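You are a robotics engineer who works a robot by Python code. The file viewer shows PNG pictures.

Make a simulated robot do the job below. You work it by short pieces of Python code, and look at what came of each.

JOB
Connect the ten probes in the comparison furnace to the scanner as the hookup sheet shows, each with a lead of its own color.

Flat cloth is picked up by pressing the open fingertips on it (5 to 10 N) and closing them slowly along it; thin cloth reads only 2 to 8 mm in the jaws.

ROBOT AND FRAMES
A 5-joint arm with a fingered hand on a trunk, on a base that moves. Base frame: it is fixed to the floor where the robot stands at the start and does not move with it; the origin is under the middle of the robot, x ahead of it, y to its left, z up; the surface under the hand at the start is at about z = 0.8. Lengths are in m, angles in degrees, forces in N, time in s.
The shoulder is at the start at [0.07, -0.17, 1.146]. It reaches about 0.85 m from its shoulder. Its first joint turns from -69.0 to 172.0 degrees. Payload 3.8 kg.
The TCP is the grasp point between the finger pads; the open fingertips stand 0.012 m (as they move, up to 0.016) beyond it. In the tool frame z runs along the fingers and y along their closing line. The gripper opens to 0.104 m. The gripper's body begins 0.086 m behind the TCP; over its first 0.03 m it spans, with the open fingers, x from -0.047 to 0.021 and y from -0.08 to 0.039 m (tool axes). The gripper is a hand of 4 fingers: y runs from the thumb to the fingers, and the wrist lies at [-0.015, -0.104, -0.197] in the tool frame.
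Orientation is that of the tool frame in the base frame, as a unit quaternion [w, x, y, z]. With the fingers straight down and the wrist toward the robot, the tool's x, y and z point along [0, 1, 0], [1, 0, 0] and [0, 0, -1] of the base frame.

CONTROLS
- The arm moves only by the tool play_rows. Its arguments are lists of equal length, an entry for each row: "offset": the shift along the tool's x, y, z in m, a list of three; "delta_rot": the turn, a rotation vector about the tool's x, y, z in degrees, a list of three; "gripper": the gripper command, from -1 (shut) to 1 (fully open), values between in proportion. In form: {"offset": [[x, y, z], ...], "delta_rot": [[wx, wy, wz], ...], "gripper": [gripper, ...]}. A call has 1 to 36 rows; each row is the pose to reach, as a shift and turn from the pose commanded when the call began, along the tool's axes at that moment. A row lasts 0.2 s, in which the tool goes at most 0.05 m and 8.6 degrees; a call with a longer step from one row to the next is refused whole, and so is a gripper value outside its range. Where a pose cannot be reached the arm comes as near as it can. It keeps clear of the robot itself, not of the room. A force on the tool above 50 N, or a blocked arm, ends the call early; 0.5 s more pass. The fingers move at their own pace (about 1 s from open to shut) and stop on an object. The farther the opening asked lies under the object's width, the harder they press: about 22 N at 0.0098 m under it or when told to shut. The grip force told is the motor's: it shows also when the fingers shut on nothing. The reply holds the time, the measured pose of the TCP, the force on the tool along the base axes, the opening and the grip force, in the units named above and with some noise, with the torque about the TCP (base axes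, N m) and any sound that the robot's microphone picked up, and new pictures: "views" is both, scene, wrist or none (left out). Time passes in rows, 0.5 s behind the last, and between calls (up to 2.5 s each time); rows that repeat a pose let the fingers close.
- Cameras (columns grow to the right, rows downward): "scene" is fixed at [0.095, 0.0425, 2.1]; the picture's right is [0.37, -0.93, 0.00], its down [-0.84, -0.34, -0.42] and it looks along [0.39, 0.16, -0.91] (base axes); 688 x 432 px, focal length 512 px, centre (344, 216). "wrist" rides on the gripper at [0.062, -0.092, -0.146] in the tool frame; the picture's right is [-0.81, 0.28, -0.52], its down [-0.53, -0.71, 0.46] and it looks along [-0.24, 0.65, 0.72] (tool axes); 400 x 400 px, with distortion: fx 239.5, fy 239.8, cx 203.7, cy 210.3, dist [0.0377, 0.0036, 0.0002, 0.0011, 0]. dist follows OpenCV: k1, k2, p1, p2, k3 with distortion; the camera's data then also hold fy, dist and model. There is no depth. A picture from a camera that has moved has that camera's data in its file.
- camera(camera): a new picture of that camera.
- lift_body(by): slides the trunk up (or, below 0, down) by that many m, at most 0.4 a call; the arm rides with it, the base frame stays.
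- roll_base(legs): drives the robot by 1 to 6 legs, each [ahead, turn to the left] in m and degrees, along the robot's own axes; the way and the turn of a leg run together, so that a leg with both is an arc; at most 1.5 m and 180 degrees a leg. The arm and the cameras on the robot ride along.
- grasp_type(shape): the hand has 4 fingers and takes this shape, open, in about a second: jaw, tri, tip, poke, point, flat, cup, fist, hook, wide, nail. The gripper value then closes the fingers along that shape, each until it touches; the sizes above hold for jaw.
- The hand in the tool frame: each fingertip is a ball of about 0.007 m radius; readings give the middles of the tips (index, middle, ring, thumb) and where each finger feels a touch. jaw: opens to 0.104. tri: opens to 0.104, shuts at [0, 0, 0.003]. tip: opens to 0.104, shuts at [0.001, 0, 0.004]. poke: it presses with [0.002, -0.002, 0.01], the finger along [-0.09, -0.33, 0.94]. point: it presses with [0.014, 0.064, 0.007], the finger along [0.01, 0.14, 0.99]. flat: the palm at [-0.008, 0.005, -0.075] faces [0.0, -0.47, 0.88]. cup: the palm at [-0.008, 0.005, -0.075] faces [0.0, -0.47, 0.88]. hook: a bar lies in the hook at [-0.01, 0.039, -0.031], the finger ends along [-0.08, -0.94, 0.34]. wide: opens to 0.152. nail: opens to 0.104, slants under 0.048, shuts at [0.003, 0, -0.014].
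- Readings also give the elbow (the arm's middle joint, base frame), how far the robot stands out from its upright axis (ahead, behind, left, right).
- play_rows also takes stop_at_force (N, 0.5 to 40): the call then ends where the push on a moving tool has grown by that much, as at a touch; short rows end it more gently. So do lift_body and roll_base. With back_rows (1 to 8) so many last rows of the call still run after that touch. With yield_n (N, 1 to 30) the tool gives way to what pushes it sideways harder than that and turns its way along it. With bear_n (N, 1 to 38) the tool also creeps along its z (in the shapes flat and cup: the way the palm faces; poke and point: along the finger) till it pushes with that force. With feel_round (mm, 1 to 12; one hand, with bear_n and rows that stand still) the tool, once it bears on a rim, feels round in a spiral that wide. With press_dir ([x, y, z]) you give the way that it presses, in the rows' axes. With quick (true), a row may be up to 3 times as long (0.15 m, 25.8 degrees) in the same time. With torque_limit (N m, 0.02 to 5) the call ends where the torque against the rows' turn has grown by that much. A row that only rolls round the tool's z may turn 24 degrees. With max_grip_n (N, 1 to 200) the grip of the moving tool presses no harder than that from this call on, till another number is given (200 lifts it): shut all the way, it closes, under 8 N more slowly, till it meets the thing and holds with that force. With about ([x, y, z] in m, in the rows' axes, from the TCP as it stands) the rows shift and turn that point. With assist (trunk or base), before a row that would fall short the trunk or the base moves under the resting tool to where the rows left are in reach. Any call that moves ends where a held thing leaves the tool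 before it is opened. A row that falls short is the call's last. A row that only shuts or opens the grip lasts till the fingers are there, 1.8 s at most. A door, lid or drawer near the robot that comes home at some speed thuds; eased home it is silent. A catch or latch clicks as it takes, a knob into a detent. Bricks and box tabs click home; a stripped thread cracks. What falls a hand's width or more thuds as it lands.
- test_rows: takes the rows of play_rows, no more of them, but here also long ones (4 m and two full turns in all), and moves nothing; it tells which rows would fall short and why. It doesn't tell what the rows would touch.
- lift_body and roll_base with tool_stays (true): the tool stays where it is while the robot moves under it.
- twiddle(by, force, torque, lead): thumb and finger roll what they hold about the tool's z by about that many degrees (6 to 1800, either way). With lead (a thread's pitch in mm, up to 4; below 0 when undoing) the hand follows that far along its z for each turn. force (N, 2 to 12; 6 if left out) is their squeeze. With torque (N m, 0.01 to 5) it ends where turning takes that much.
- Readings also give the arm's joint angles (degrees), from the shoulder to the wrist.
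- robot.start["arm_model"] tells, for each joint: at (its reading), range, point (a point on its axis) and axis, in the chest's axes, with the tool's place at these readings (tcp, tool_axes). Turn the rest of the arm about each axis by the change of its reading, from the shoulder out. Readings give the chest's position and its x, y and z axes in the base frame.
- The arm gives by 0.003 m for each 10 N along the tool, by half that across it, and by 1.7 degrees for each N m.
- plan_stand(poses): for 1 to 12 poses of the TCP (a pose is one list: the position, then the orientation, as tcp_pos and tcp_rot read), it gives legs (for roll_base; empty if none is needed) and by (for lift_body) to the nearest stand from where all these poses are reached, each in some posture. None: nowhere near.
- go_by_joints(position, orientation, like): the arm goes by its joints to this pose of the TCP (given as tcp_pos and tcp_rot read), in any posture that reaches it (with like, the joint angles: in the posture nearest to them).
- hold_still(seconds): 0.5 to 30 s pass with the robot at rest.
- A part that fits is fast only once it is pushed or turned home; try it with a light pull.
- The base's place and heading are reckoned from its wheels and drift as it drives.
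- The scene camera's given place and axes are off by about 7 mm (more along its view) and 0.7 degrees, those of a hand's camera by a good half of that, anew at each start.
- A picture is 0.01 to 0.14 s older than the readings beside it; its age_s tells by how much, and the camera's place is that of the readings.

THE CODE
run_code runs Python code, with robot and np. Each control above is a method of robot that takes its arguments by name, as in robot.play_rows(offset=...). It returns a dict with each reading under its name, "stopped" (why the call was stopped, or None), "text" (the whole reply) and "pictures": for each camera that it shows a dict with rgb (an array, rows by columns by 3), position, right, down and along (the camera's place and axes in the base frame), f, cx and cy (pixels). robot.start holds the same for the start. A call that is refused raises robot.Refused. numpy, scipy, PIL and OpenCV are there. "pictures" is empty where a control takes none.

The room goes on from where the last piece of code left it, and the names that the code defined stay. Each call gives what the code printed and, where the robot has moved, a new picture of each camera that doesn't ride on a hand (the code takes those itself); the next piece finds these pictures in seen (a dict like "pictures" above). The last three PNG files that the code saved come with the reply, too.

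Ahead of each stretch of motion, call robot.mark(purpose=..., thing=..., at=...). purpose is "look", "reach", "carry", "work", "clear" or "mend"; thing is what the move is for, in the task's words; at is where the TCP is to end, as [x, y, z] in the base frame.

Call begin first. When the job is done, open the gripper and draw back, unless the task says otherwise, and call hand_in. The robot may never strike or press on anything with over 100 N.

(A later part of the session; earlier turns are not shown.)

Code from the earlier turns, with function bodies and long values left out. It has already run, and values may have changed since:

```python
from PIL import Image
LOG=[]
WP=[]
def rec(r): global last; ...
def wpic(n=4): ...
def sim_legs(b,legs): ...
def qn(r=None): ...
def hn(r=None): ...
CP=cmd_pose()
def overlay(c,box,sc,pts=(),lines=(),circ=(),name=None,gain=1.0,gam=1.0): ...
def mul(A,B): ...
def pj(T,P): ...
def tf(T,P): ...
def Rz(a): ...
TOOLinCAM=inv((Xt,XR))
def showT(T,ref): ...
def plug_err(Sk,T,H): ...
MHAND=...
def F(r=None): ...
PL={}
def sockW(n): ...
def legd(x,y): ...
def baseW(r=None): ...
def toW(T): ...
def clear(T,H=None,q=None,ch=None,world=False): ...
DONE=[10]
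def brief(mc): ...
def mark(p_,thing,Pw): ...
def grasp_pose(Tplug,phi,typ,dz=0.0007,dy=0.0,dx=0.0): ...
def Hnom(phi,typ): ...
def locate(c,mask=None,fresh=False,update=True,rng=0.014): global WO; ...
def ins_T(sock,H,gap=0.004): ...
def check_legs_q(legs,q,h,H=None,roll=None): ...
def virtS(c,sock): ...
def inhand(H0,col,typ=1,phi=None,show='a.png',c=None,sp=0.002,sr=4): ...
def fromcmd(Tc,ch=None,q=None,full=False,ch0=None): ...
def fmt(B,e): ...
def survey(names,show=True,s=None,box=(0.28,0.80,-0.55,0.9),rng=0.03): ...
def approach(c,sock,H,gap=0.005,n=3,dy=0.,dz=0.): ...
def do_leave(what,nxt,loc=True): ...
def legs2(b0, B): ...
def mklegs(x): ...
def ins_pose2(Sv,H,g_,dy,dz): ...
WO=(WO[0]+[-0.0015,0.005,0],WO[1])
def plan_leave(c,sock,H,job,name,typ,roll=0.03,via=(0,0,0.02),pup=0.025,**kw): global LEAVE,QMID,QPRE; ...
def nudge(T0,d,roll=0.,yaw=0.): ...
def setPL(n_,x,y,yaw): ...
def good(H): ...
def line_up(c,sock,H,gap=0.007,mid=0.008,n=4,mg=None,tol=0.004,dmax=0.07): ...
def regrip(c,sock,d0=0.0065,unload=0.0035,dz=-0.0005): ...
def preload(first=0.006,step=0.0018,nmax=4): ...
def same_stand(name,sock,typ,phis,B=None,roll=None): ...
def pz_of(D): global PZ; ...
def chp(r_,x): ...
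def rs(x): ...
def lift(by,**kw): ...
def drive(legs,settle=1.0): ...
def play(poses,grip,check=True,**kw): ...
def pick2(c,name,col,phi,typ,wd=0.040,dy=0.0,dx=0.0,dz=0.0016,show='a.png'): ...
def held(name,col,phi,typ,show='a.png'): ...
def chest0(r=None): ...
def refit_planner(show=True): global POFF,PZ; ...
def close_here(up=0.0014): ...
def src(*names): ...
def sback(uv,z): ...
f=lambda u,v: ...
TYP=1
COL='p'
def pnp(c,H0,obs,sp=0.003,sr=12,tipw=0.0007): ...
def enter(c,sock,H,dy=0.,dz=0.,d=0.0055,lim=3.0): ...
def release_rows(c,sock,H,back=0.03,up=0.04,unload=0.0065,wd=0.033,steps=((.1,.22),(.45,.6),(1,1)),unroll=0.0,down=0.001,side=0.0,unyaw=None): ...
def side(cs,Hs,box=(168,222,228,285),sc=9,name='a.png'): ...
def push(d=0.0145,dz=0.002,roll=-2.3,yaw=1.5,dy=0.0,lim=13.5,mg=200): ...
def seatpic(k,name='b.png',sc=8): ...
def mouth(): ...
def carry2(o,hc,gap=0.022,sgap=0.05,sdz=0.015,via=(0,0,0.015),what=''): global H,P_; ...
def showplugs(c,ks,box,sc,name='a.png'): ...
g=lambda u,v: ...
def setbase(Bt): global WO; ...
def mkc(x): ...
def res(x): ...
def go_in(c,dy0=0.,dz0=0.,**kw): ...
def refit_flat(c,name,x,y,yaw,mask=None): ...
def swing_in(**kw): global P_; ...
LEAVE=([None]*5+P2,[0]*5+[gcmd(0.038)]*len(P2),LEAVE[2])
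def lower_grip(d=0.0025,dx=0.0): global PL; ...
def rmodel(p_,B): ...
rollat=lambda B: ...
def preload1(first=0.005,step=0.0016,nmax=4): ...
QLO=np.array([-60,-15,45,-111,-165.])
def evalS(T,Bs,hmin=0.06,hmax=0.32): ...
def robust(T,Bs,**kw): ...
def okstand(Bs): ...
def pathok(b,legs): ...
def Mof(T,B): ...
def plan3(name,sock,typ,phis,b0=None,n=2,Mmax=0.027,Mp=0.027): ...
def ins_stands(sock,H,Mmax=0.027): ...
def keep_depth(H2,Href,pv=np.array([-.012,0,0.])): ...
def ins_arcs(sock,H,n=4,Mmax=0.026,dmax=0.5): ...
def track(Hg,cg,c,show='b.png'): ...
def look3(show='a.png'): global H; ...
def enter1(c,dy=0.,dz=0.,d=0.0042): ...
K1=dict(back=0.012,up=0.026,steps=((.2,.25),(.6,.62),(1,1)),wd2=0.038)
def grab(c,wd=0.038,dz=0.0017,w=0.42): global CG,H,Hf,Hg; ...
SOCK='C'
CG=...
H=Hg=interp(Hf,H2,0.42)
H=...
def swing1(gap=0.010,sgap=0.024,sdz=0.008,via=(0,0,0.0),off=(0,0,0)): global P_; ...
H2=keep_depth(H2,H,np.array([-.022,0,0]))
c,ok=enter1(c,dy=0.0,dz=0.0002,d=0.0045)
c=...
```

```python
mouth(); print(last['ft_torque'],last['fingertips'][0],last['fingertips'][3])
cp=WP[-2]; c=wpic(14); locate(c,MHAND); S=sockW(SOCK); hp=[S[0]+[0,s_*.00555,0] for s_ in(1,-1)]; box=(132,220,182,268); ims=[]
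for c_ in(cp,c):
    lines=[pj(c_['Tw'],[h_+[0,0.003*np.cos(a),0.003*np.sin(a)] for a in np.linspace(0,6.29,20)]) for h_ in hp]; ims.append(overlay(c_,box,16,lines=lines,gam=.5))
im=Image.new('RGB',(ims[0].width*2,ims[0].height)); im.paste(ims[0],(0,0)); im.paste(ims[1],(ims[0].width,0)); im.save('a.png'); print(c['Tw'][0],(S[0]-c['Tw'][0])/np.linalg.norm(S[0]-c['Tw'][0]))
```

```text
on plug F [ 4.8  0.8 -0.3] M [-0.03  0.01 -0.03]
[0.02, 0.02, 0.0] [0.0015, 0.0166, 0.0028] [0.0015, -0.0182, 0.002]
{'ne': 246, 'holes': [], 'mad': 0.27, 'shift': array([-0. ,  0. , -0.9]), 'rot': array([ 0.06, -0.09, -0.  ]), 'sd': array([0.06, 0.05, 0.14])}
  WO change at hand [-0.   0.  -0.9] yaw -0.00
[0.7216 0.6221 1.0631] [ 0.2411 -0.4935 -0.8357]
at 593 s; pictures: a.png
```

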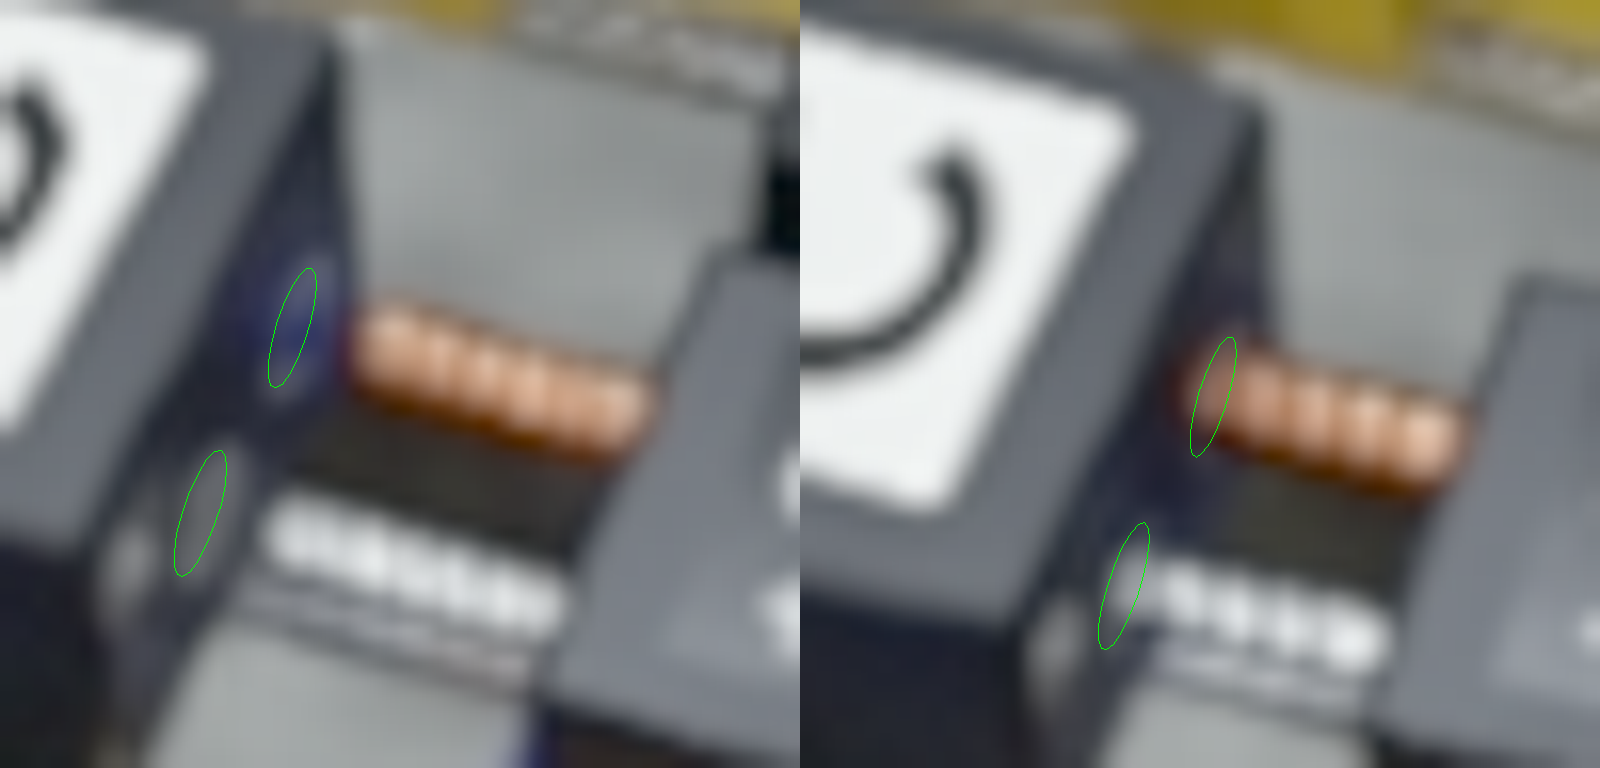

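```python
T0=fromcmd(CP); Ts=[nudge(T0,[0.001*u,-0.0002*u,0.0014*u],0,0)[0] for u in(.5,1)]
r=play(Ts,-1); mouth(); c=look3()
```

```text
t593.2 w0.0224 F [-5.5 -1.   0. ] q [  12.   42.   68. -110.  157.] h0.227
   at [0.7295 0.5259 0.9143] gap4 err [-3.7 -1.1  0. ]
   on plug F [ 5.5  1.1 -0. ] M [-0.04  0.06 -0.04]
{'ne': 240, 'holes': [], 'mad': 0.31, 'shift': array([-0.2, -0.2, -1.1]), 'rot': array([ 0.16, -0.1 ,  0.01]), 'sd': array([0.07, 0.06, 0.16])}
  WO change at hand [-0.2 -0.2 -1.1] yaw 0.01
label shift [1.24 0.42] cc 0.96
screw shift [1.05 0.39]
screw shift [0.99 0.63]
tips moved [-1.5  0.7 -0.6]
moved [-0.9  0.  -0.4] [ 0.7 -0.  -0.3] tips [-0.9 -0.1 -0.4]
pins [2.  0.6 0.5] rot [-1.04  0.96  3.18]
at 593 s; pictures: scene, a.png
```

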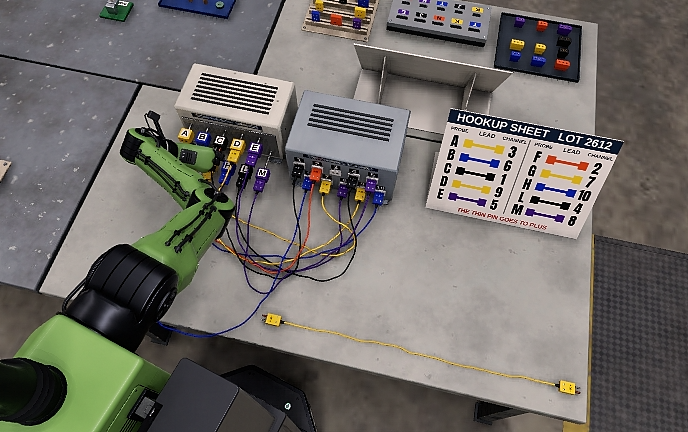

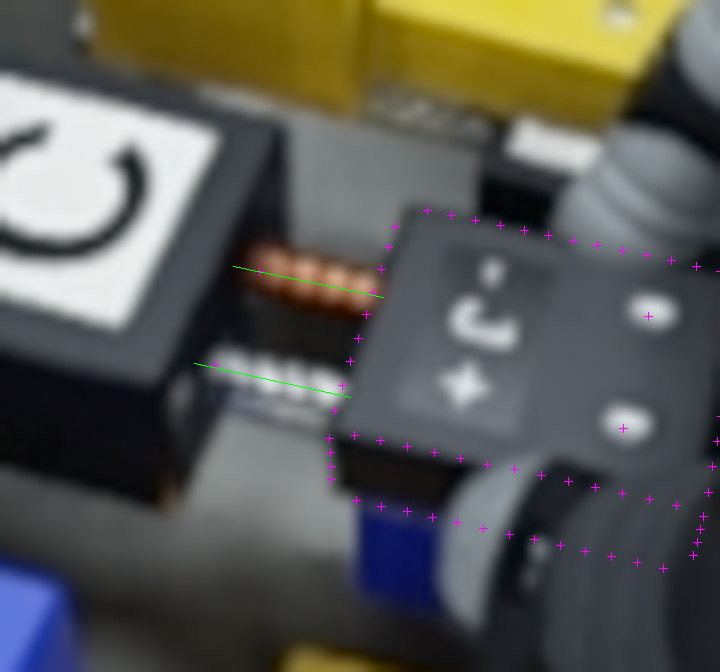

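```python
T0=fromcmd(CP); Ts=[nudge(T0,[-0.0075*u,0,0],0,0)[0] for u in(.4,.8,1)]
r=play(Ts,-1); c=look3()
```

```text
t594.3 w0.0225 F [ 0.2 -0.1 -0.9] q [  11.   42.   69. -111.  158.] h0.227
   at [0.724  0.5258 0.9127] gap2 err [-1.4 -1.1 -1.6]
{'ne': 251, 'holes': [], 'mad': 0.27, 'shift': array([ 0.2, -0.3, -0.4]), 'rot': array([ 0.08, -0.07,  0.07]), 'sd': array([0.06, 0.05, 0.13])}
  WO change at hand [ 0.2 -0.3 -0.4] yaw 0.07
label shift [ 0.17 -0.46] cc 0.92
screw shift [-0.61  0.25]
screw shift [-0.19  0.59]
tips moved [-0.2  0.8  0.1]
moved [ 0.1  0.1 -0.2] [ 0.8 -0.7 -2.2] tips [ 0.1 -1.3  0.3]
pins [-1.  -0.4  0.8] rot [-0.86 -0.14  1.33]
at 594 s; pictures: scene, a.png
```

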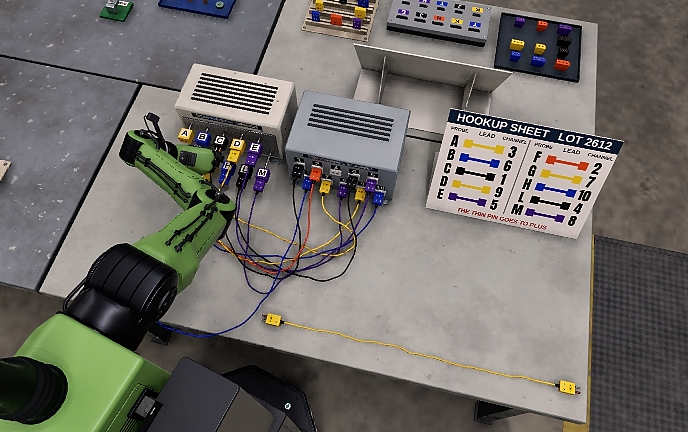

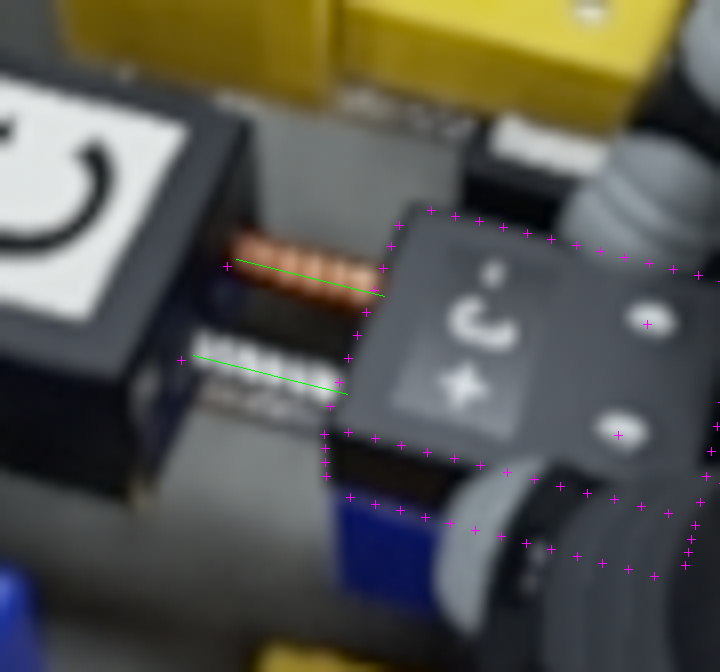

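```python
Sv=virtS(c,SOCK); dy,dz=0.0007,0.0007
P_=[ins_pose2(Sv,H,g_,dy,dz) for g_ in(0.0012,0.0008,-0.0006,-0.002,-0.0034,-0.0048)]; r=play(P_,-1); mouth(); c=look3()
```

```text
t595.6 w0.0224 F [-1.6 -0.1 -0.5] q [  12.   42.   67. -110.  159.] h0.227
   at [0.7296 0.5271 0.9136] gap2 err [-1.9 -1.6 -0.4]
   on plug F [1.6 0.1 0.5] M [-0.03  0.05 -0.02]
{'ne': 251, 'holes': [], 'mad': 0.34, 'shift': array([-0.6, -0. , -1.1]), 'rot': array([ 0.14, -0.3 , -0.08]), 'sd': array([0.07, 0.05, 0.17])}
  WO change at hand [-0.6 -0.  -1.1] yaw -0.08
label shift [ 0.37 -0.36] cc 0.96
screw shift [-0.19 -0.04]
screw shift [0.23 0.36]
tips moved [-0.5  0.5 -0. ]
moved [-0.1 -0.  -0.1] [ 0.9  0.2 -1.8] tips [-0.1 -1.1 -0.3]
pins [2.5 0.2 0.7] rot [-0.19  0.32  0.24]
at 596 s; pictures: scene, a.png
```

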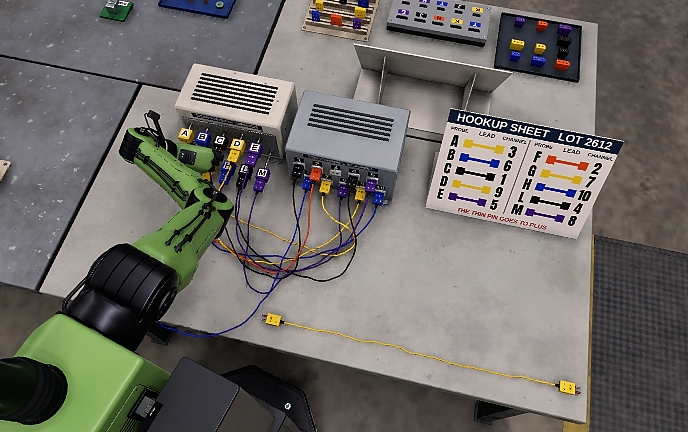

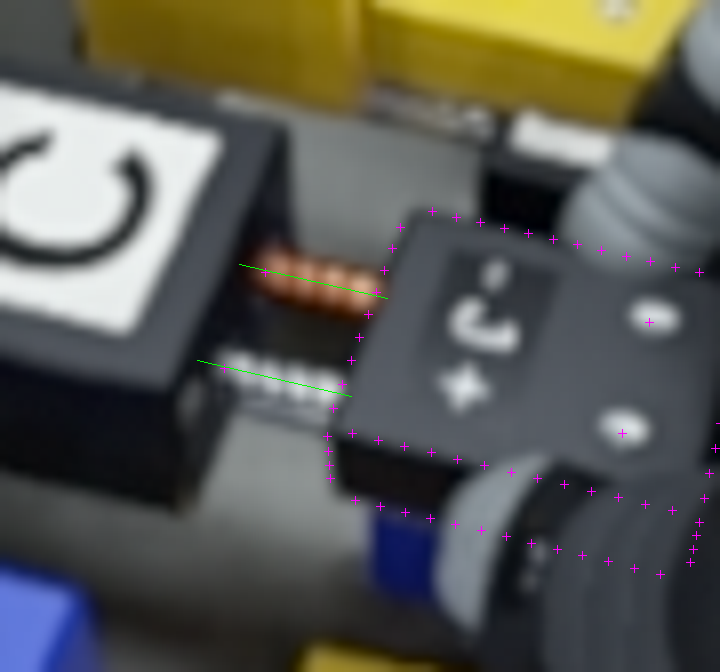

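```python
T0=fromcmd(CP); Ts=[nudge(T0,[0.0042*u,0.0003*u,0],0,0)[0] for u in(.33,.66,1)]
r=play(Ts,-1); mouth(); c=look3(); e=plug_err(sockW(SOCK),mul(c['Tw'],TOOLinCAM),H)[0]
if e[0]>0.004 and -F()[0]<5:
    r=push(d=0.0175,dz=0.0003,roll=0,yaw=-2.5,dy=0.0025,lim=16); mouth(); c=seatpic(SOCK,sc=7)
```

```text
t596.4 w0.0228 F [-4.  -1.9 -0.3] q [  13.   42.   66. -110.  158.] h0.227
   at [0.7305 0.5281 0.9143] gap4 err [-4.6 -0.9  0.2]
   on plug F [4.  1.9 0.3] M [-0.04 -0.   -0.03]
{'ne': 236, 'holes': [], 'mad': 0.3, 'shift': array([-0.1,  0.2, -1.1]), 'rot': array([ 0.12, -0.09, -0.02]), 'sd': array([0.06, 0.06, 0.16])}
  WO change at hand [-0.1  0.2 -1.1] yaw -0.02
label shift [ 0.98 -0.68] cc 0.95
screw shift [ 0.18 -0.16]
screw shift [0.76 0.34]
tips moved [-1.3 -0.2 -0.2]
moved [-0.5 -0.3 -0.3] [ 0.9  0.1 -2.5] tips [-0.5 -1.9 -0.4]
pins [4.9 0.6 1.1] rot [ 0.01  0.64 -0.67]
gaps 4
t598.7 w0.0225 F [-13.5  -4.5   0.1] q [  20.   42.   55. -107.  154.] h0.227 HEARD snap
   at [0.7478 0.5291 0.9129] gap5 err [-5.3 -2.5 -1.6]
   grip 22.3 torque [-0.03  0.01  0.03] [0.0001, 0.0191, 0.0038] [-0.0025, -0.0144, 0.001]
   on plug F [13.5  4.6 -0.1] M [-0.01  0.1  -0.12]
{'ne': 260, 'holes': [], 'mad': 0.31, 'shift': array([-0.2,  0.1, -0.6]), 'rot': array([-0.06,  0.08, -0.01]), 'sd': array([0.05, 0.07, 0.13])}
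  WO change at hand [-0.2  0.1 -0.6] yaw -0.01
tool-based pins [20.6 -0.2 -1.5] [-0.51  4.95 -3.15]
at 599 s; pictures: scene, a.png, b.png
```

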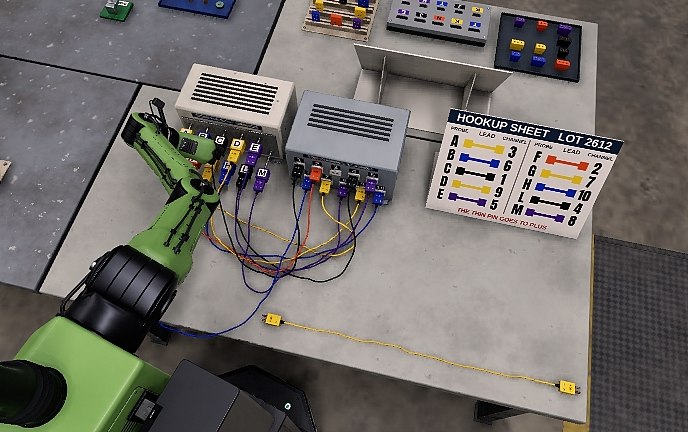

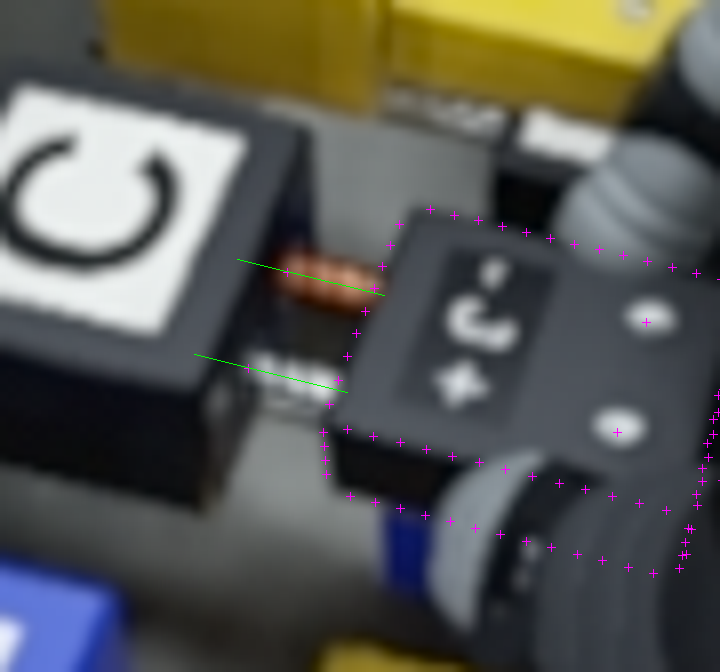

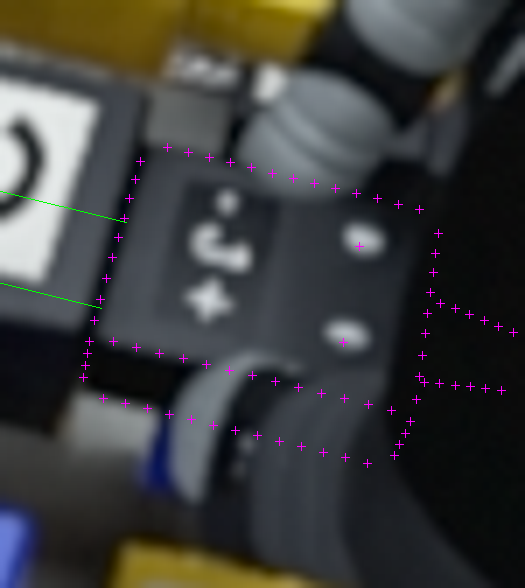

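```python
DONE.append('C'); a,b=sback((125,295),0.807),sback((143,307),0.807); print(a,b,np.degrees(np.arctan2(*(a-b)[[1,0]])),sback((133,300),0.811))
setPL('b2L',0.330,0.630,68)
out=plan3('b2L','B',1,[22,28])
```

```text
[0.3439 0.6587 0.807 ] [0.3245 0.601  0.807 ] 71.45294303587197 [0.3353 0.6314 0.811 ]
0 c82 phi22 [[-0.22, 47.74], [0.0, 1.18]] [0.08, 0.14, 126.0] h0.174 M10 q[-20, 36, 106, -111, 161] Dx2.0 Sl-1.4 
      arc [  0.46 -66.  ] [0.05, 0.58, 60.0] h0.256 M24 q[4, 40, 80, -104, 147] Dx-0.2 Sl-1.0 roll 0.029
1 c88 phi22 [[-0.3, 43.14], [0.0, 5.77]] [0.08, 0.06, 126.0] h0.162 M8 q[-6, 37, 93, -109, 152] Dx1.8 Sl-1.1 
      arc [  0.55 -66.  ] [0.05, 0.58, 60.0] h0.256 M24 q[4, 40, 80, -104, 147] Dx-0.2 Sl-1.0 roll 0.029
2 c73 phi28 [[-0.07, 55.68], [0.0, 5.24]] [0.05, 0.29, 138.0] h0.141 M11 q[-59, 38, 129, -107, -164] Dx1.6 Sl-1.6 
      arc [  0.1 -60. ] [0.02, 0.38, 78.0] h0.212 M25 q[15, 44, 66, -108, 155] Dx-0.6 Sl-0.9 roll 0.031
3 c77 phi28 [[-0.1, 65.59], [0.0, 1.33]] [0.07, 0.26, 144.0] h0.196 M11 q[-54, 33, 116, -100, -164] Dx1.1 Sl-1.3 
      arc [  0.13 -66.  ] [0.02, 0.38, 78.0] h0.212 M25 q[15, 44, 66, -108, 155] Dx-0.6 Sl-0.9 roll 0.031
at 599 s; pictures: none, as the robot has not moved
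```

```python
def okstand(Bs): return (Bs[:,0]<=0.086)&(legd(Bs[:,0],Bs[:,1])>=0.353)&((Bs[:,2]<92)|(Bs[:,0]-0.2*np.cos(np.radians(Bs[:,2]))<=0.065))
def pathok(b,legs):
    p_=sim_legs(b,legs); return p_[:,0].max()<=max(0.09,b[0]+0.001) and legd(p_[:,0],p_[:,1]).min()>=min(0.349,legd(np.array([b[0]]),np.array([b[1]]))[0]-0.001) and ((p_[:,2]<92)|(p_[:,0]-0.2*np.cos(np.radians(p_[:,2]))<=0.075)).all()
QLO[4]=0.
out=plan3('b2L','B',1,[16,22,28],n=3)
```

```text
at 599 s; pictures: none, as the robot has not moved
```

```python
def plan4(name,sock,typ,phis,b0=None,n=2,Mmax=0.026,Mp=0.027,nsel=200):
    b0=baseW() if b0 is None else b0; out=[]
    for phi in phis:
        Hn=Hnom(phi,typ); Tg=toW(grasp_pose(PL[name],phi,typ,dz=0.0005)); Ti=ins_T(sock,Hn,-0.008); G,hi,Qi,dhi=ins_stands(sock,Hn)
        sel=np.random.RandomState(0).permutation(len(G))[:nsel]; Ms=np.array([(lambda e:e['M'] if e else 1)(Mof(Ti,G[i])) for i in sel]); sel,Ms=sel[Ms<Mmax],Ms[Ms<Mmax]
        if not len(sel): print(phi,'no ins'); continue
        Gi,ci=G[sel],dhi[sel]*150+np.clip(Ms-0.018,0,None)*600
        Bp=np.stack(np.meshgrid(np.arange(-0.38,0.087,0.02),np.arange(Tg[0][1]-0.8,Tg[0][1]+0.5,0.03),np.arange(0,135,3.),indexing='ij'),-1).reshape(-1,3); rr=np.hypot(*(Tg[0][:2]-Bp[:,:2]).T); Bp=Bp[okstand(Bp)&(rr>0.42)&(rr<0.8)]
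        hp,Qp,ok,dhp=robust(Tg,Bp); Bp,hp,Qp,dhp=Bp[ok],hp[ok],Qp[ok],dhp[ok]; print('phi',phi,len(Gi),'ins',Gi.min(0),Gi.max(0),len(Bp),'pick',Bp.min(0),Bp.max(0))
        c1,l1=legs2(b0,Bp); best=[]
        for i in range(len(Bp)):
            c2,l2=legs2(Bp[i],Gi); j=np.argmin(c2+ci); best.append((c1[i]+c2[j]+ci[j]+dhp[i]*150+abs(hp[i]-hn())*30,i,j,l2[j]))
        best.sort(key=lambda x:x[0]); cnt=0; used=[]
        for cs,i,j,l2 in best[:300]:
            La,Lb=mklegs(l1[i]),mklegs(l2)
            if any(np.abs(Bp[i]-u_).dot([1,1,.01])<0.1 for u_ in used) or not pathok(b0,La) or not pathok(Bp[i],Lb): continue
            e=Mof(Tg,Bp[i])
            if not e or e['M']>Mp: continue
            used.append(Bp[i]); print(len(out),'c%.0f phi%d'%(cs,phi),np.round(La,2).tolist(),fmt(Bp[i],e),'\n      then',np.round(Lb,2).tolist(),fmt(Gi[j],Mof(Ti,Gi[j])),'roll %.3f'%rollat(Gi[j])); out.append((cs,phi,La,Bp[i],Lb,Gi[j])); cnt+=1
            if cnt>=n: break
    return out
out=plan4('b2L','B',1,[16,22,28],n=3)
```

```text
phi 16 19 ins [ 0.055   0.4587 60.    ] [ 0.085   0.5587 67.5   ] 3354 pick [-0.38   -0.0574  3.    ] [  0.       1.1126 123.    ]
0 c77 phi16 [[-0.21, -6.94], [0.0, 43.85]] [-0.02, 0.15, 114.0] h0.178 M17 q[-14, 37, 101, -107, 144] Dx1.9 Sl-1.3 
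      then [[0.0, -39.36], [0.32, -7.14]] [0.08, 0.46, 67.5] h0.263 M4 q[14, 36, 68, -108, 146] Dx-0.3 Sl-0.8 roll 0.015
1 c83 phi16 [[-0.3, -4.55], [0.0, 41.47]] [-0.04, 0.06, 114.0] h0.147 M25 q[1, 39, 89, -107, 135] Dx1.6 Sl-1.0 
      then [[0.0, -36.53], [0.42, -9.97]] [0.08, 0.46, 67.5] h0.263 M4 q[14, 36, 68, -108, 146] Dx-0.3 Sl-0.8 roll 0.015
2 c86 phi16 [[-0.16, -33.38], [0.0, 67.3]] [-0.04, 0.21, 111.0] h0.166 M24 q[-22, 38, 113, -110, 148] Dx2.3 Sl-1.5 
      then [[0.0, -44.2], [0.31, -0.8]] [0.08, 0.5, 66.0] h0.304 M4 q[11, 35, 64, -100, 147] Dx-0.3 Sl-0.9 roll 0.016
phi 22 43 ins [ 0.04    0.3987 60.    ] [ 0.085   0.5787 75.    ] 3024 pick [-0.38   -0.0574  0.    ] [  0.       1.1126 126.    ]
3 c76 phi22 [[-0.18, -12.42], [0.0, 49.33]] [-0.02, 0.18, 114.0] h0.140 M18 q[-22, 41, 115, -111, 154] Dx2.4 Sl-1.6 
      then [[0.0, -38.64], [0.27, -3.36]] [0.05, 0.44, 72.0] h0.262 M14 q[13, 39, 65, -104, 152] Dx-0.4 Sl-0.9 roll 0.023
4 c78 phi22 [[-0.27, -7.9], [0.0, 47.82]] [-0.04, 0.09, 117.0] h0.181 M21 q[-11, 41, 93, -100, 148] Dx1.6 Sl-1.3 
      then [[0.0, -42.98], [0.34, -0.52]] [0.05, 0.42, 73.5] h0.257 M11 q[14, 39, 64, -105, 152] Dx-0.4 Sl-0.9 roll 0.023
5 c81 phi22 [[-0.36, 0.51], [0.0, 42.4]] [-0.04, 0.0, 120.0] h0.172 M27 q[3, 42, 76, -94, 142] Dx1.3 Sl-1.2 
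      then [[0.0, -43.11], [0.43, -3.39]] [0.07, 0.42, 73.5] h0.264 M2 q[13, 38, 64, -104, 153] Dx-0.3 Sl-0.9 roll 0.017
phi 28 54 ins [ 0.025   0.3587 61.5   ] [ 0.085   0.5787 79.5   ] 2563 pick [-0.38   -0.0574  0.    ] [  0.       1.1126 132.    ]
6 c79 phi28 [[-0.3, -4.55], [0.0, 44.47]] [-0.04, 0.06, 117.0] h0.127 M18 q[-9, 45, 99, -104, 151] Dx1.9 Sl-1.5 
      then [[0.0, -40.28], [0.35, -0.22]] [0.04, 0.4, 76.5] h0.228 M16 q[12, 43, 68, -107, 157] Dx-0.4 Sl-0.9 roll 0.026
7 c82 phi28 [[-0.21, -17.32], [0.0, 54.23]] [-0.04, 0.15, 114.0] h0.114 M20 q[-22, 46, 116, -111, 157] Dx2.5 Sl-1.8 
      then [[0.0, -41.98], [0.32, 1.48]] [0.05, 0.46, 73.5] h0.277 M12 q[5, 40, 68, -100, 160] Dx-0.2 Sl-1.1 roll 0.023
8 c83 phi28 [[-0.39, 2.47], [0.0, 40.45]] [-0.04, -0.03, 120.0] h0.107 M20 q[4, 46, 82, -99, 143] Dx1.5 Sl-1.1 
      then [[0.0, -40.54], [0.46, -2.96]] [0.05, 0.42, 76.5] h0.270 M7 q[9, 40, 65, -101, 160] Dx-0.3 Sl-1.1 roll 0.021
at 599 s; pictures: none, as the robot has not moved
```

```python
import inspect, time
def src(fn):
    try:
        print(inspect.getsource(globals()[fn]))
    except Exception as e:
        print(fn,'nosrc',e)
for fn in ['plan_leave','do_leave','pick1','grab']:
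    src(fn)
print(PL['b2L'] if 'b2L' in PL else None)
r=survey({'b2L':None,'y3L':None,'y3R':None})
print(r)
```

```text
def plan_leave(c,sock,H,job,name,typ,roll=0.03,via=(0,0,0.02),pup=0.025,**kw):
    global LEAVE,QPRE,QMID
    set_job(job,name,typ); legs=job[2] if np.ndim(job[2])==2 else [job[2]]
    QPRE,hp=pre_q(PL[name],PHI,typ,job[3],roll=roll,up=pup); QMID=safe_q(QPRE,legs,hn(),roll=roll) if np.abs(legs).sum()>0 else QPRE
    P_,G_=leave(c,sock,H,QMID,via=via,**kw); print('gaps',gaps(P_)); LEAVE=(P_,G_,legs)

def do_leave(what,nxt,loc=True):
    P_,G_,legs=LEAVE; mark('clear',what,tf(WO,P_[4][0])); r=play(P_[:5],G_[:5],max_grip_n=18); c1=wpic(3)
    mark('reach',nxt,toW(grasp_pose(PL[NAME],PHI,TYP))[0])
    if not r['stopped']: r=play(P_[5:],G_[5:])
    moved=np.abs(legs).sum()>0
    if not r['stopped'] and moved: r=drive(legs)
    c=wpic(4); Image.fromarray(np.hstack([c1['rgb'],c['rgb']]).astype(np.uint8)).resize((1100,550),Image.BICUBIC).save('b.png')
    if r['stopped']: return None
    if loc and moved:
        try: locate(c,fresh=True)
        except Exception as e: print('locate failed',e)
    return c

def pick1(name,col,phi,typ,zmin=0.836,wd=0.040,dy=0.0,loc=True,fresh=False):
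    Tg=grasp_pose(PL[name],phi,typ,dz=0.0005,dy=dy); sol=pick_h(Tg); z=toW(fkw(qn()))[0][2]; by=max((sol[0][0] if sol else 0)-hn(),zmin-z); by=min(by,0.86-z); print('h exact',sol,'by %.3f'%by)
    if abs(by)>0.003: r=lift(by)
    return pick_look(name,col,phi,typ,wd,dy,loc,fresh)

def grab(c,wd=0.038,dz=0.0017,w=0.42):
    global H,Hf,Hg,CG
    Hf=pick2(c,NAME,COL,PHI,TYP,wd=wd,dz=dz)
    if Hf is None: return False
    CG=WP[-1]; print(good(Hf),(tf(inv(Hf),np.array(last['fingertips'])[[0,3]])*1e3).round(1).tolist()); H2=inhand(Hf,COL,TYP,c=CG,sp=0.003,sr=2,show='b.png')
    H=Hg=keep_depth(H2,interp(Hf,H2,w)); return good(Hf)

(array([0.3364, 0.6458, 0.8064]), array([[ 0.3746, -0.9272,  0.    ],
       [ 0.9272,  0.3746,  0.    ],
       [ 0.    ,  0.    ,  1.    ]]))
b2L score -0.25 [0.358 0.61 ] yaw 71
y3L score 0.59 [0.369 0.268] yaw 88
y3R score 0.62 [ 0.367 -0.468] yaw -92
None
at 599 s; pictures: a.png
```

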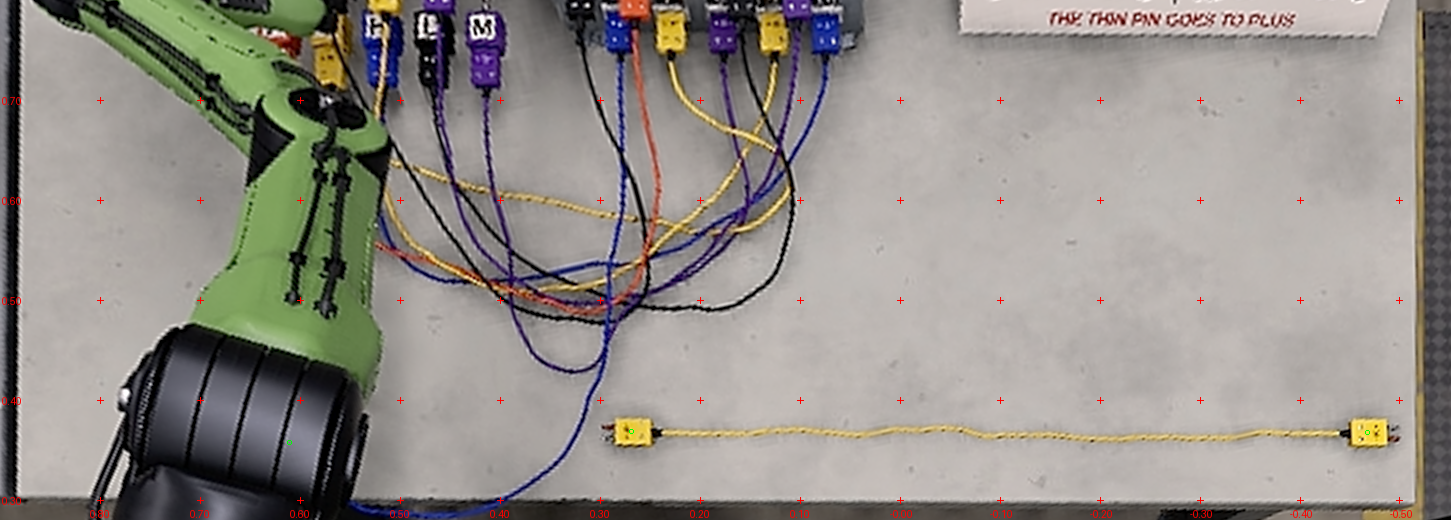

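```python
print(PL['b2L'])
setPL('b2L',0.3364,0.6458,68.0)
print(PL['b2L'])
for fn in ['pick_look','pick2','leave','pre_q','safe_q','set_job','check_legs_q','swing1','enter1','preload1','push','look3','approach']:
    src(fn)
```

```text
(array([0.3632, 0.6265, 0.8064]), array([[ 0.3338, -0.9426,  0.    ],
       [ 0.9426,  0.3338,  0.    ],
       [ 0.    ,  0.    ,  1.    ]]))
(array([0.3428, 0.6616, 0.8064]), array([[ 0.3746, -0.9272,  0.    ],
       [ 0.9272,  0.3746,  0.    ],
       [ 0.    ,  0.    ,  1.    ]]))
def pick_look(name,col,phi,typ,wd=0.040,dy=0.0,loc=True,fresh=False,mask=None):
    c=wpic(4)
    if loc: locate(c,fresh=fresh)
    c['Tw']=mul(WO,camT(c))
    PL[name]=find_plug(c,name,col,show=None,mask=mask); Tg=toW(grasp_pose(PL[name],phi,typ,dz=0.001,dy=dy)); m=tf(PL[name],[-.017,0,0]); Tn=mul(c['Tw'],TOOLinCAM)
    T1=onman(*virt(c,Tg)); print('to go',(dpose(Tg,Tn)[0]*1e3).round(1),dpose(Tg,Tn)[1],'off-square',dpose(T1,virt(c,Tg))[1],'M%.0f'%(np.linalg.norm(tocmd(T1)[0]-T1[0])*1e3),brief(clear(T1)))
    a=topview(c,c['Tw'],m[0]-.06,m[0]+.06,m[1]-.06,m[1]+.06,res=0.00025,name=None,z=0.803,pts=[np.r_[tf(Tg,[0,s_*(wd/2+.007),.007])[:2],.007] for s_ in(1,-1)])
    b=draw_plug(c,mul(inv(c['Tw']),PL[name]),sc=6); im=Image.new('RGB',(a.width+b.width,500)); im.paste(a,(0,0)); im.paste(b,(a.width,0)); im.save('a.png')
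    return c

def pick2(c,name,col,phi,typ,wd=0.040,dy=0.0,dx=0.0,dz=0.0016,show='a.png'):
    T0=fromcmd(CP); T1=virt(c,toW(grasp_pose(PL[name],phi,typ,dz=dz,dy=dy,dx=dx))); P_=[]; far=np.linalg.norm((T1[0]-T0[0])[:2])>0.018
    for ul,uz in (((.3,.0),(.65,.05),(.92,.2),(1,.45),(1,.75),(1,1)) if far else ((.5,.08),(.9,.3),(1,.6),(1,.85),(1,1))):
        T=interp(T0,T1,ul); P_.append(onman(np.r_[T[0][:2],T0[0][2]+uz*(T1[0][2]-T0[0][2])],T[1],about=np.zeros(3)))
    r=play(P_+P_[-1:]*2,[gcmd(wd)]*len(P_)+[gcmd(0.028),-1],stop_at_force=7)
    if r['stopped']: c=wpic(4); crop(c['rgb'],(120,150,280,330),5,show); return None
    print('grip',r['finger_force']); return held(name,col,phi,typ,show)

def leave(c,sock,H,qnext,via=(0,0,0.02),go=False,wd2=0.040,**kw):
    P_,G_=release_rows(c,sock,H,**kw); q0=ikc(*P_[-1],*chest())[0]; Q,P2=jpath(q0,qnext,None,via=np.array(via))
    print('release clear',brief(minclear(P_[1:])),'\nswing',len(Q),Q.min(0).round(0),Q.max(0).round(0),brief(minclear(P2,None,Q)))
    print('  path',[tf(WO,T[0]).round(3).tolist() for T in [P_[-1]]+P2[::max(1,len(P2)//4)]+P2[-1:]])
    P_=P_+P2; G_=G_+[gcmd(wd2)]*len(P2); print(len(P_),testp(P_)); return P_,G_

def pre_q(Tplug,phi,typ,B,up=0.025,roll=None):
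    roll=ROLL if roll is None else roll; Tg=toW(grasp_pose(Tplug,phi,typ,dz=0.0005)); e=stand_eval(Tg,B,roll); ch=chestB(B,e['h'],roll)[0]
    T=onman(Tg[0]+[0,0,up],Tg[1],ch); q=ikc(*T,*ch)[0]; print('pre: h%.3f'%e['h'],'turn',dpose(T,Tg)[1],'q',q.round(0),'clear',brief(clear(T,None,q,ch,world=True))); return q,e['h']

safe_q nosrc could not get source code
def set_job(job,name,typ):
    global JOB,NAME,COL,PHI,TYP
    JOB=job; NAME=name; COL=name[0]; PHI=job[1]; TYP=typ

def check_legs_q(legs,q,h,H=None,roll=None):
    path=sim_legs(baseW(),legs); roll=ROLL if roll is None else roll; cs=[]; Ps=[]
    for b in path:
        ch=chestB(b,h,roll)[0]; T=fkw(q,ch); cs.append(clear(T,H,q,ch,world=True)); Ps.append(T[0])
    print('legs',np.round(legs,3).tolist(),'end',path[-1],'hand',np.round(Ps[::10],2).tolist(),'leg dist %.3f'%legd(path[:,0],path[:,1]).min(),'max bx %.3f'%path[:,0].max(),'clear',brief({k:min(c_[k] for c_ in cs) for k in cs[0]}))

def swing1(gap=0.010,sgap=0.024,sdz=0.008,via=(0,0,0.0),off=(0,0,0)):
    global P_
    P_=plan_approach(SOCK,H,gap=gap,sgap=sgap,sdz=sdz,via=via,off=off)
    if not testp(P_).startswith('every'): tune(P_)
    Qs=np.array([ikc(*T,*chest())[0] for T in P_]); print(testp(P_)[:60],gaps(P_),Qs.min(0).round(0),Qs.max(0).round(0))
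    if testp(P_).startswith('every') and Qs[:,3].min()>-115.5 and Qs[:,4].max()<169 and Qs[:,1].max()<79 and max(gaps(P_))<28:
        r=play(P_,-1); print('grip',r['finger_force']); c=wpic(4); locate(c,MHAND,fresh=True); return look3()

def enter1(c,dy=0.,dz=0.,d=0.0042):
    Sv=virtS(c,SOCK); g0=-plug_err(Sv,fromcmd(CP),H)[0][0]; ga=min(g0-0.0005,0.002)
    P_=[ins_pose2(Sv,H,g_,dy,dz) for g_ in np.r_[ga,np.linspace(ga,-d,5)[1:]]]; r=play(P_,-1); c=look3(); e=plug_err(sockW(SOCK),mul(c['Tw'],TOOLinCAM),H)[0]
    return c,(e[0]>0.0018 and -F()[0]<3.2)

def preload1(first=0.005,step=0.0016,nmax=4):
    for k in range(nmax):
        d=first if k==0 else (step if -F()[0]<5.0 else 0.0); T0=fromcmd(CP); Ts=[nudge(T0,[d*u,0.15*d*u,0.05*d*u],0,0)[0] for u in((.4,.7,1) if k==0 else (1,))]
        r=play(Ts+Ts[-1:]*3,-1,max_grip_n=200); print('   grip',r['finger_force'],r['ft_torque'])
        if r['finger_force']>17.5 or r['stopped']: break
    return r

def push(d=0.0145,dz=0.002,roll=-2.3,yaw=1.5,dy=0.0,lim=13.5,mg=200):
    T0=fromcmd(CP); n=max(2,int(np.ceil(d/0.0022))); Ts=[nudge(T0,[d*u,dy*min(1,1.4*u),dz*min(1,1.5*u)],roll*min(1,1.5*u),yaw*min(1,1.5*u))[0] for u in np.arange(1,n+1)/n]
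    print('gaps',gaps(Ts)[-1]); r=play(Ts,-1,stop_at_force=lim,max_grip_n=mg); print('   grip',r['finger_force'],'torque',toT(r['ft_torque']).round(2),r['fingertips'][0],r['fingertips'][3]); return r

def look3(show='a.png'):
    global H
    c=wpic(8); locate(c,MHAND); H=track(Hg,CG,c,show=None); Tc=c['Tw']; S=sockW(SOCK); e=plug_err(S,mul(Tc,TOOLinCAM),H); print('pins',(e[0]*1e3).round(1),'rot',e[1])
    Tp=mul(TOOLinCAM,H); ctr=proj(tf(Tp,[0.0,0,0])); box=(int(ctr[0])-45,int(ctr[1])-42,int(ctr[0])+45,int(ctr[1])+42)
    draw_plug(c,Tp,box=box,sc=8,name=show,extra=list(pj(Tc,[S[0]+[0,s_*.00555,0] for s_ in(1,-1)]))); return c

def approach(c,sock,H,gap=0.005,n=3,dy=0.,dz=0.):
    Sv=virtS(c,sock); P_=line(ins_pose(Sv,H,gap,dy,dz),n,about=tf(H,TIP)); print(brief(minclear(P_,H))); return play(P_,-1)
at 599 s; pictures: none, as the robot has not moved
```

```python
setPL('b2L',0.33,0.63,68.0); print(PL['b2L'][0])
for i in (6,4,3):
    print('---',i)
    plan_leave(c,'C',H,out[i],'b2L',1,roll=0.039,unload=0.009,side=-0.003,unyaw=2,down=0.0005,wd=0.033,via=(-0.01,0,0.015),**K1)
    print('QPRE',QPRE.round(0),'QMID',QMID.round(0))
    check_legs_q(LEAVE[2],QMID,hn(),None,0.039)
```

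```text
[0.3364 0.6458 0.8064]
--- 6
pre: h0.122 turn [ 0.26 -1.87 -0.22] q [  -9.   47.  104. -110.  150.] clear {'table': (0.028, 1)}
safe q [  -9.   47.  104. -110.  150.] target [  -9.   47.  104. -110.  150.]
legs [[-0.298, -4.549], [0.0, 44.466]] end [ -0.04     0.0626 117.    ] hand [[0.68, 0.54, 0.94], [0.65, 0.37, 0.94], [0.62, 0.2, 0.94], [0.52, 0.44, 0.94], [0.33, 0.62, 0.94]] leg dist 0.547 max bx 0.038 clear {'plugs': (0.033, 0)}
release clear {'probeU': (0.019, 1, 0), 'probeL': (0.045, 1, 0), 'plugs': (-0.003, 1, 0)} 
swing 7 [  -9.   44.   72. -115.  150.] [  12.   47.  104. -110.  156.] {'probeU': (0.039, 1, 0), 'plugs': (0.019, 1, 0)}
  path [[0.731, 0.527, 0.941], [0.728, 0.529, 0.942], [0.722, 0.532, 0.946], [0.708, 0.537, 0.952], [0.693, 0.541, 0.959], [0.678, 0.544, 0.961], [0.67, 0.546, 0.959], [0.666, 0.547, 0.957], [0.666, 0.547, 0.957]]
12 every row is in reach
gaps [0, 0, 1, 3, 7, 8, 8]
QPRE [  -9.   47.  104. -110.  150.] QMID [  -9.   47.  104. -110.  150.]
legs [[-0.298, -4.549], [0.0, 44.466]] end [ -0.04     0.0626 117.    ] hand [[0.68, 0.54, 0.94], [0.65, 0.37, 0.94], [0.62, 0.2, 0.94], [0.52, 0.44, 0.94], [0.33, 0.62, 0.94]] leg dist 0.547 max bx 0.038 clear {'plugs': (0.033, 0)}
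--- 4
pre: h0.176 turn [ 0.3  -1.88 -0.01] q [ -12.   43.   99. -106.  149.] clear {'table': (0.028, 1)}
safe q [ -16.   40.  111. -110.  149.] target [ -12.   43.   99. -106.  149.]
legs [[-0.269, -7.901], [0.0, 47.818]] end [ -0.04     0.0926 117.    ] hand [[0.61, 0.53, 0.9], [0.58, 0.36, 0.9], [0.55, 0.19, 0.9], [0.46, 0.42, 0.9], [0.28, 0.59, 0.9]] leg dist 0.547 max bx 0.038 clear {}
release clear {'probeU': (0.019, 1, 0), 'probeL': (0.045, 1, 0), 'plugs': (-0.003, 1, 0)} 
swing 8 [ -16.   40.   72. -115.  149.] [  11.   43.  111. -110.  156.] {'probeU': (0.04, 1, 0), 'plugs': (0.016, 1, 0)}
  path [[0.731, 0.527, 0.941], [0.726, 0.528, 0.94], [0.696, 0.532, 0.937], [0.646, 0.533, 0.933], [0.601, 0.531, 0.918], [0.592, 0.531, 0.914]]
13 every row is in reach
gaps [0, 0, 1, 3, 7, 10, 10, 10]
QPRE [ -12.   43.   99. -106.  149.] QMID [ -16.   40.  111. -110.  149.]
legs [[-0.269, -7.901], [0.0, 47.818]] end [ -0.04     0.0926 117.    ] hand [[0.61, 0.53, 0.9], [0.58, 0.36, 0.9], [0.55, 0.19, 0.9], [0.46, 0.42, 0.9], [0.28, 0.59, 0.9]] leg dist 0.547 max bx 0.038 clear {}
--- 3
Traceback (most recent call last):
  File "code360", line 4, in <module>
    plan_leave(c,'C',H,out[i],'b2L',1,roll=0.039,unload=0.009,side=-0.003,unyaw=2,down=0.0005,wd=0.033,via=(-0.01,0,0.015),**K1)
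    ~~~~~~~~~~^^^^^^^^^^^^^^^^^^^^^^^^^^^^^^^^^^^^^^^^^^^^^^^^^^^^^^^^^^^^^^^^^^^^^^^^^^^^^^^^^^^^^^^^^^^^^^^^^^^^^^^^^^^^^^^^^^
  File "code153", line 19, in plan_leave
    QPRE,hp=pre_q(PL[name],PHI,typ,job[3],roll=roll,up=pup); QMID=safe_q(QPRE,legs,hn(),roll=roll) if np.abs(legs).sum()>0 else QPRE
            ~~~~~^^^^^^^^^^^^^^^^^^^^^^^^^^^^^^^^^^^^^^^^^^
  File "code101", line 2, in pre_q
    roll=ROLL if roll is None else roll; Tg=toW(grasp_pose(Tplug,phi,typ,dz=0.0005)); e=stand_eval(Tg,B,roll); ch=chestB(B,e['h'],roll)[0]
                                                                                                                           ~^^^^^
TypeError: 'NoneType' object is not subscriptable
at 599 s; pictures: scene
```

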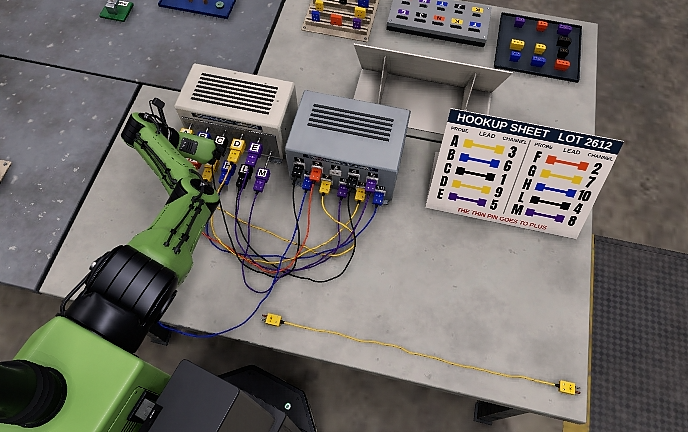

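```python
plan_leave(c,'C',H,out[6],'b2L',1,roll=0.039,unload=0.009,side=-0.003,unyaw=2,down=0.0005,wd=0.033,via=(-0.01,0,0.015),**K1)
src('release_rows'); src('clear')
for T,g in list(zip(LEAVE[0],LEAVE[1]))[:6]:
    print(tf(WO,T[0]).round(4),round(g,2),brief(clear(T)))
```

```text
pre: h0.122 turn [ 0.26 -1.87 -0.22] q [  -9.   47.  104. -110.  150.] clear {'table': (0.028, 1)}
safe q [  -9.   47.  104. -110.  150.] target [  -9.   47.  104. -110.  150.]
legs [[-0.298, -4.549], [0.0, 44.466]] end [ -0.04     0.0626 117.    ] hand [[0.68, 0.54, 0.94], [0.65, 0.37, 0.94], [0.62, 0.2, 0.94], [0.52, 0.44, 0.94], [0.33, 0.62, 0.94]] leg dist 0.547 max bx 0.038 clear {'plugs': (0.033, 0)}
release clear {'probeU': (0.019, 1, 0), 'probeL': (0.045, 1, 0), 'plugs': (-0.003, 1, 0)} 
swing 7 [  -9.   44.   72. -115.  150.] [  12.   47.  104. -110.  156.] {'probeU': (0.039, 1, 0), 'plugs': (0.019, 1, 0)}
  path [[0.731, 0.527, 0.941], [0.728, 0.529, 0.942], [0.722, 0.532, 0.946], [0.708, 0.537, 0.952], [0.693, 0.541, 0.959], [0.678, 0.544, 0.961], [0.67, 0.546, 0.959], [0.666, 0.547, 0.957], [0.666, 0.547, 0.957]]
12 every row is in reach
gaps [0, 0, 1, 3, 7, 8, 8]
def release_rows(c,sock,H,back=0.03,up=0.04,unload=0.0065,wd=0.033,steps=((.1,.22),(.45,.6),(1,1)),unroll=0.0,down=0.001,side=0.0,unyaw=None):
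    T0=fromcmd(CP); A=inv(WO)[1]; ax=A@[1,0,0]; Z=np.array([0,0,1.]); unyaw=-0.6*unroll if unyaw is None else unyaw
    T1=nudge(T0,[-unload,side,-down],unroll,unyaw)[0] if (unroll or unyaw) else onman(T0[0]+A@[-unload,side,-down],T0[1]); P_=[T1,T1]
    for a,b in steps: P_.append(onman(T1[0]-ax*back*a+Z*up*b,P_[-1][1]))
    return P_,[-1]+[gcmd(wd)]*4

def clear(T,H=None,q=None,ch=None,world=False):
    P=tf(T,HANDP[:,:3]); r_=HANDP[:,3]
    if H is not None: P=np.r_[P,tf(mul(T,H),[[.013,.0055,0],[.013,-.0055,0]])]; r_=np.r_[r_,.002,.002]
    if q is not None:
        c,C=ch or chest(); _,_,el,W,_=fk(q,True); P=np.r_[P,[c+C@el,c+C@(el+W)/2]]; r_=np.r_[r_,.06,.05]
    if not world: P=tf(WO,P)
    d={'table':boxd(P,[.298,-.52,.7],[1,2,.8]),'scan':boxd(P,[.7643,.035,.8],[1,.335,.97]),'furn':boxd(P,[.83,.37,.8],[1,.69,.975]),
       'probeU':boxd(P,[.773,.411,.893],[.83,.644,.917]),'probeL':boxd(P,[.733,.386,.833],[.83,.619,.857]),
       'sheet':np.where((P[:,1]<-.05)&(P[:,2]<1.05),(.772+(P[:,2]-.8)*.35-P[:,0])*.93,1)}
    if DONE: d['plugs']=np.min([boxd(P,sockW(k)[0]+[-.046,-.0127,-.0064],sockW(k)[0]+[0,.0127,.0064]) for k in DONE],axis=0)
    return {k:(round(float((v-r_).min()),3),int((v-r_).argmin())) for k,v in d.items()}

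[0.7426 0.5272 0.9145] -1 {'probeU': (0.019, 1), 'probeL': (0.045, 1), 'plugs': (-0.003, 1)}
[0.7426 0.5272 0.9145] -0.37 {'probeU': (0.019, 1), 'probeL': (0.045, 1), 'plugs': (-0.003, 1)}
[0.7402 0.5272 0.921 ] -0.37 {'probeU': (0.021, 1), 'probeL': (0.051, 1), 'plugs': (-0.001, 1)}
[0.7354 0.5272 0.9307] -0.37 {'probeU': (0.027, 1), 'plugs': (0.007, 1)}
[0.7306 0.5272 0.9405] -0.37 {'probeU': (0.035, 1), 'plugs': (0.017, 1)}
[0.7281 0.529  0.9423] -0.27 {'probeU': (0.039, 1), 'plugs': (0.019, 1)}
at 599 s; pictures: scene
```

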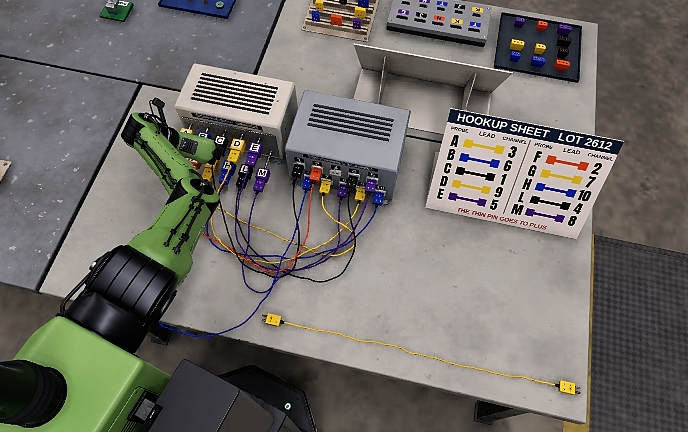

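```python
c=do_leave('black plug seated in probe C','free plug of the blue lead',loc=False)
print(baseW(),hn(),qn().round(0))
```

```text
t601.3 w0.0336 F [0.7 0.1 0.6] q [  13.   43.   70. -115.  157.] h0.227
   at [0.7314 0.527  0.9404] gap1 err [ 0.8 -0.2 -0.1]
t603.1 w0.0371 F [ 0.5 -0.1  0.2] q [ -10.   47.  105. -111.  151.] h0.227
   at [0.6666 0.5448 0.9593] gap12 err [ 0.4 -2.5  1.8]
t607.3 w0.0371 F [-0.4 -0.4 -1. ] q [ -12.   48.  108. -114.  152.] h0.227
   at [0.3405 0.5929 0.9576] gap25
  base [ -0.0413   0.0618 115.8832] roll 0.0391 pitch -0.0003 poff [ 4. -3. -0.]
[ -0.0413   0.0618 115.8832] 0.22700000000000004 [ -12.   48.  108. -115.  152.]
at 608 s; pictures: scene, b.png
```

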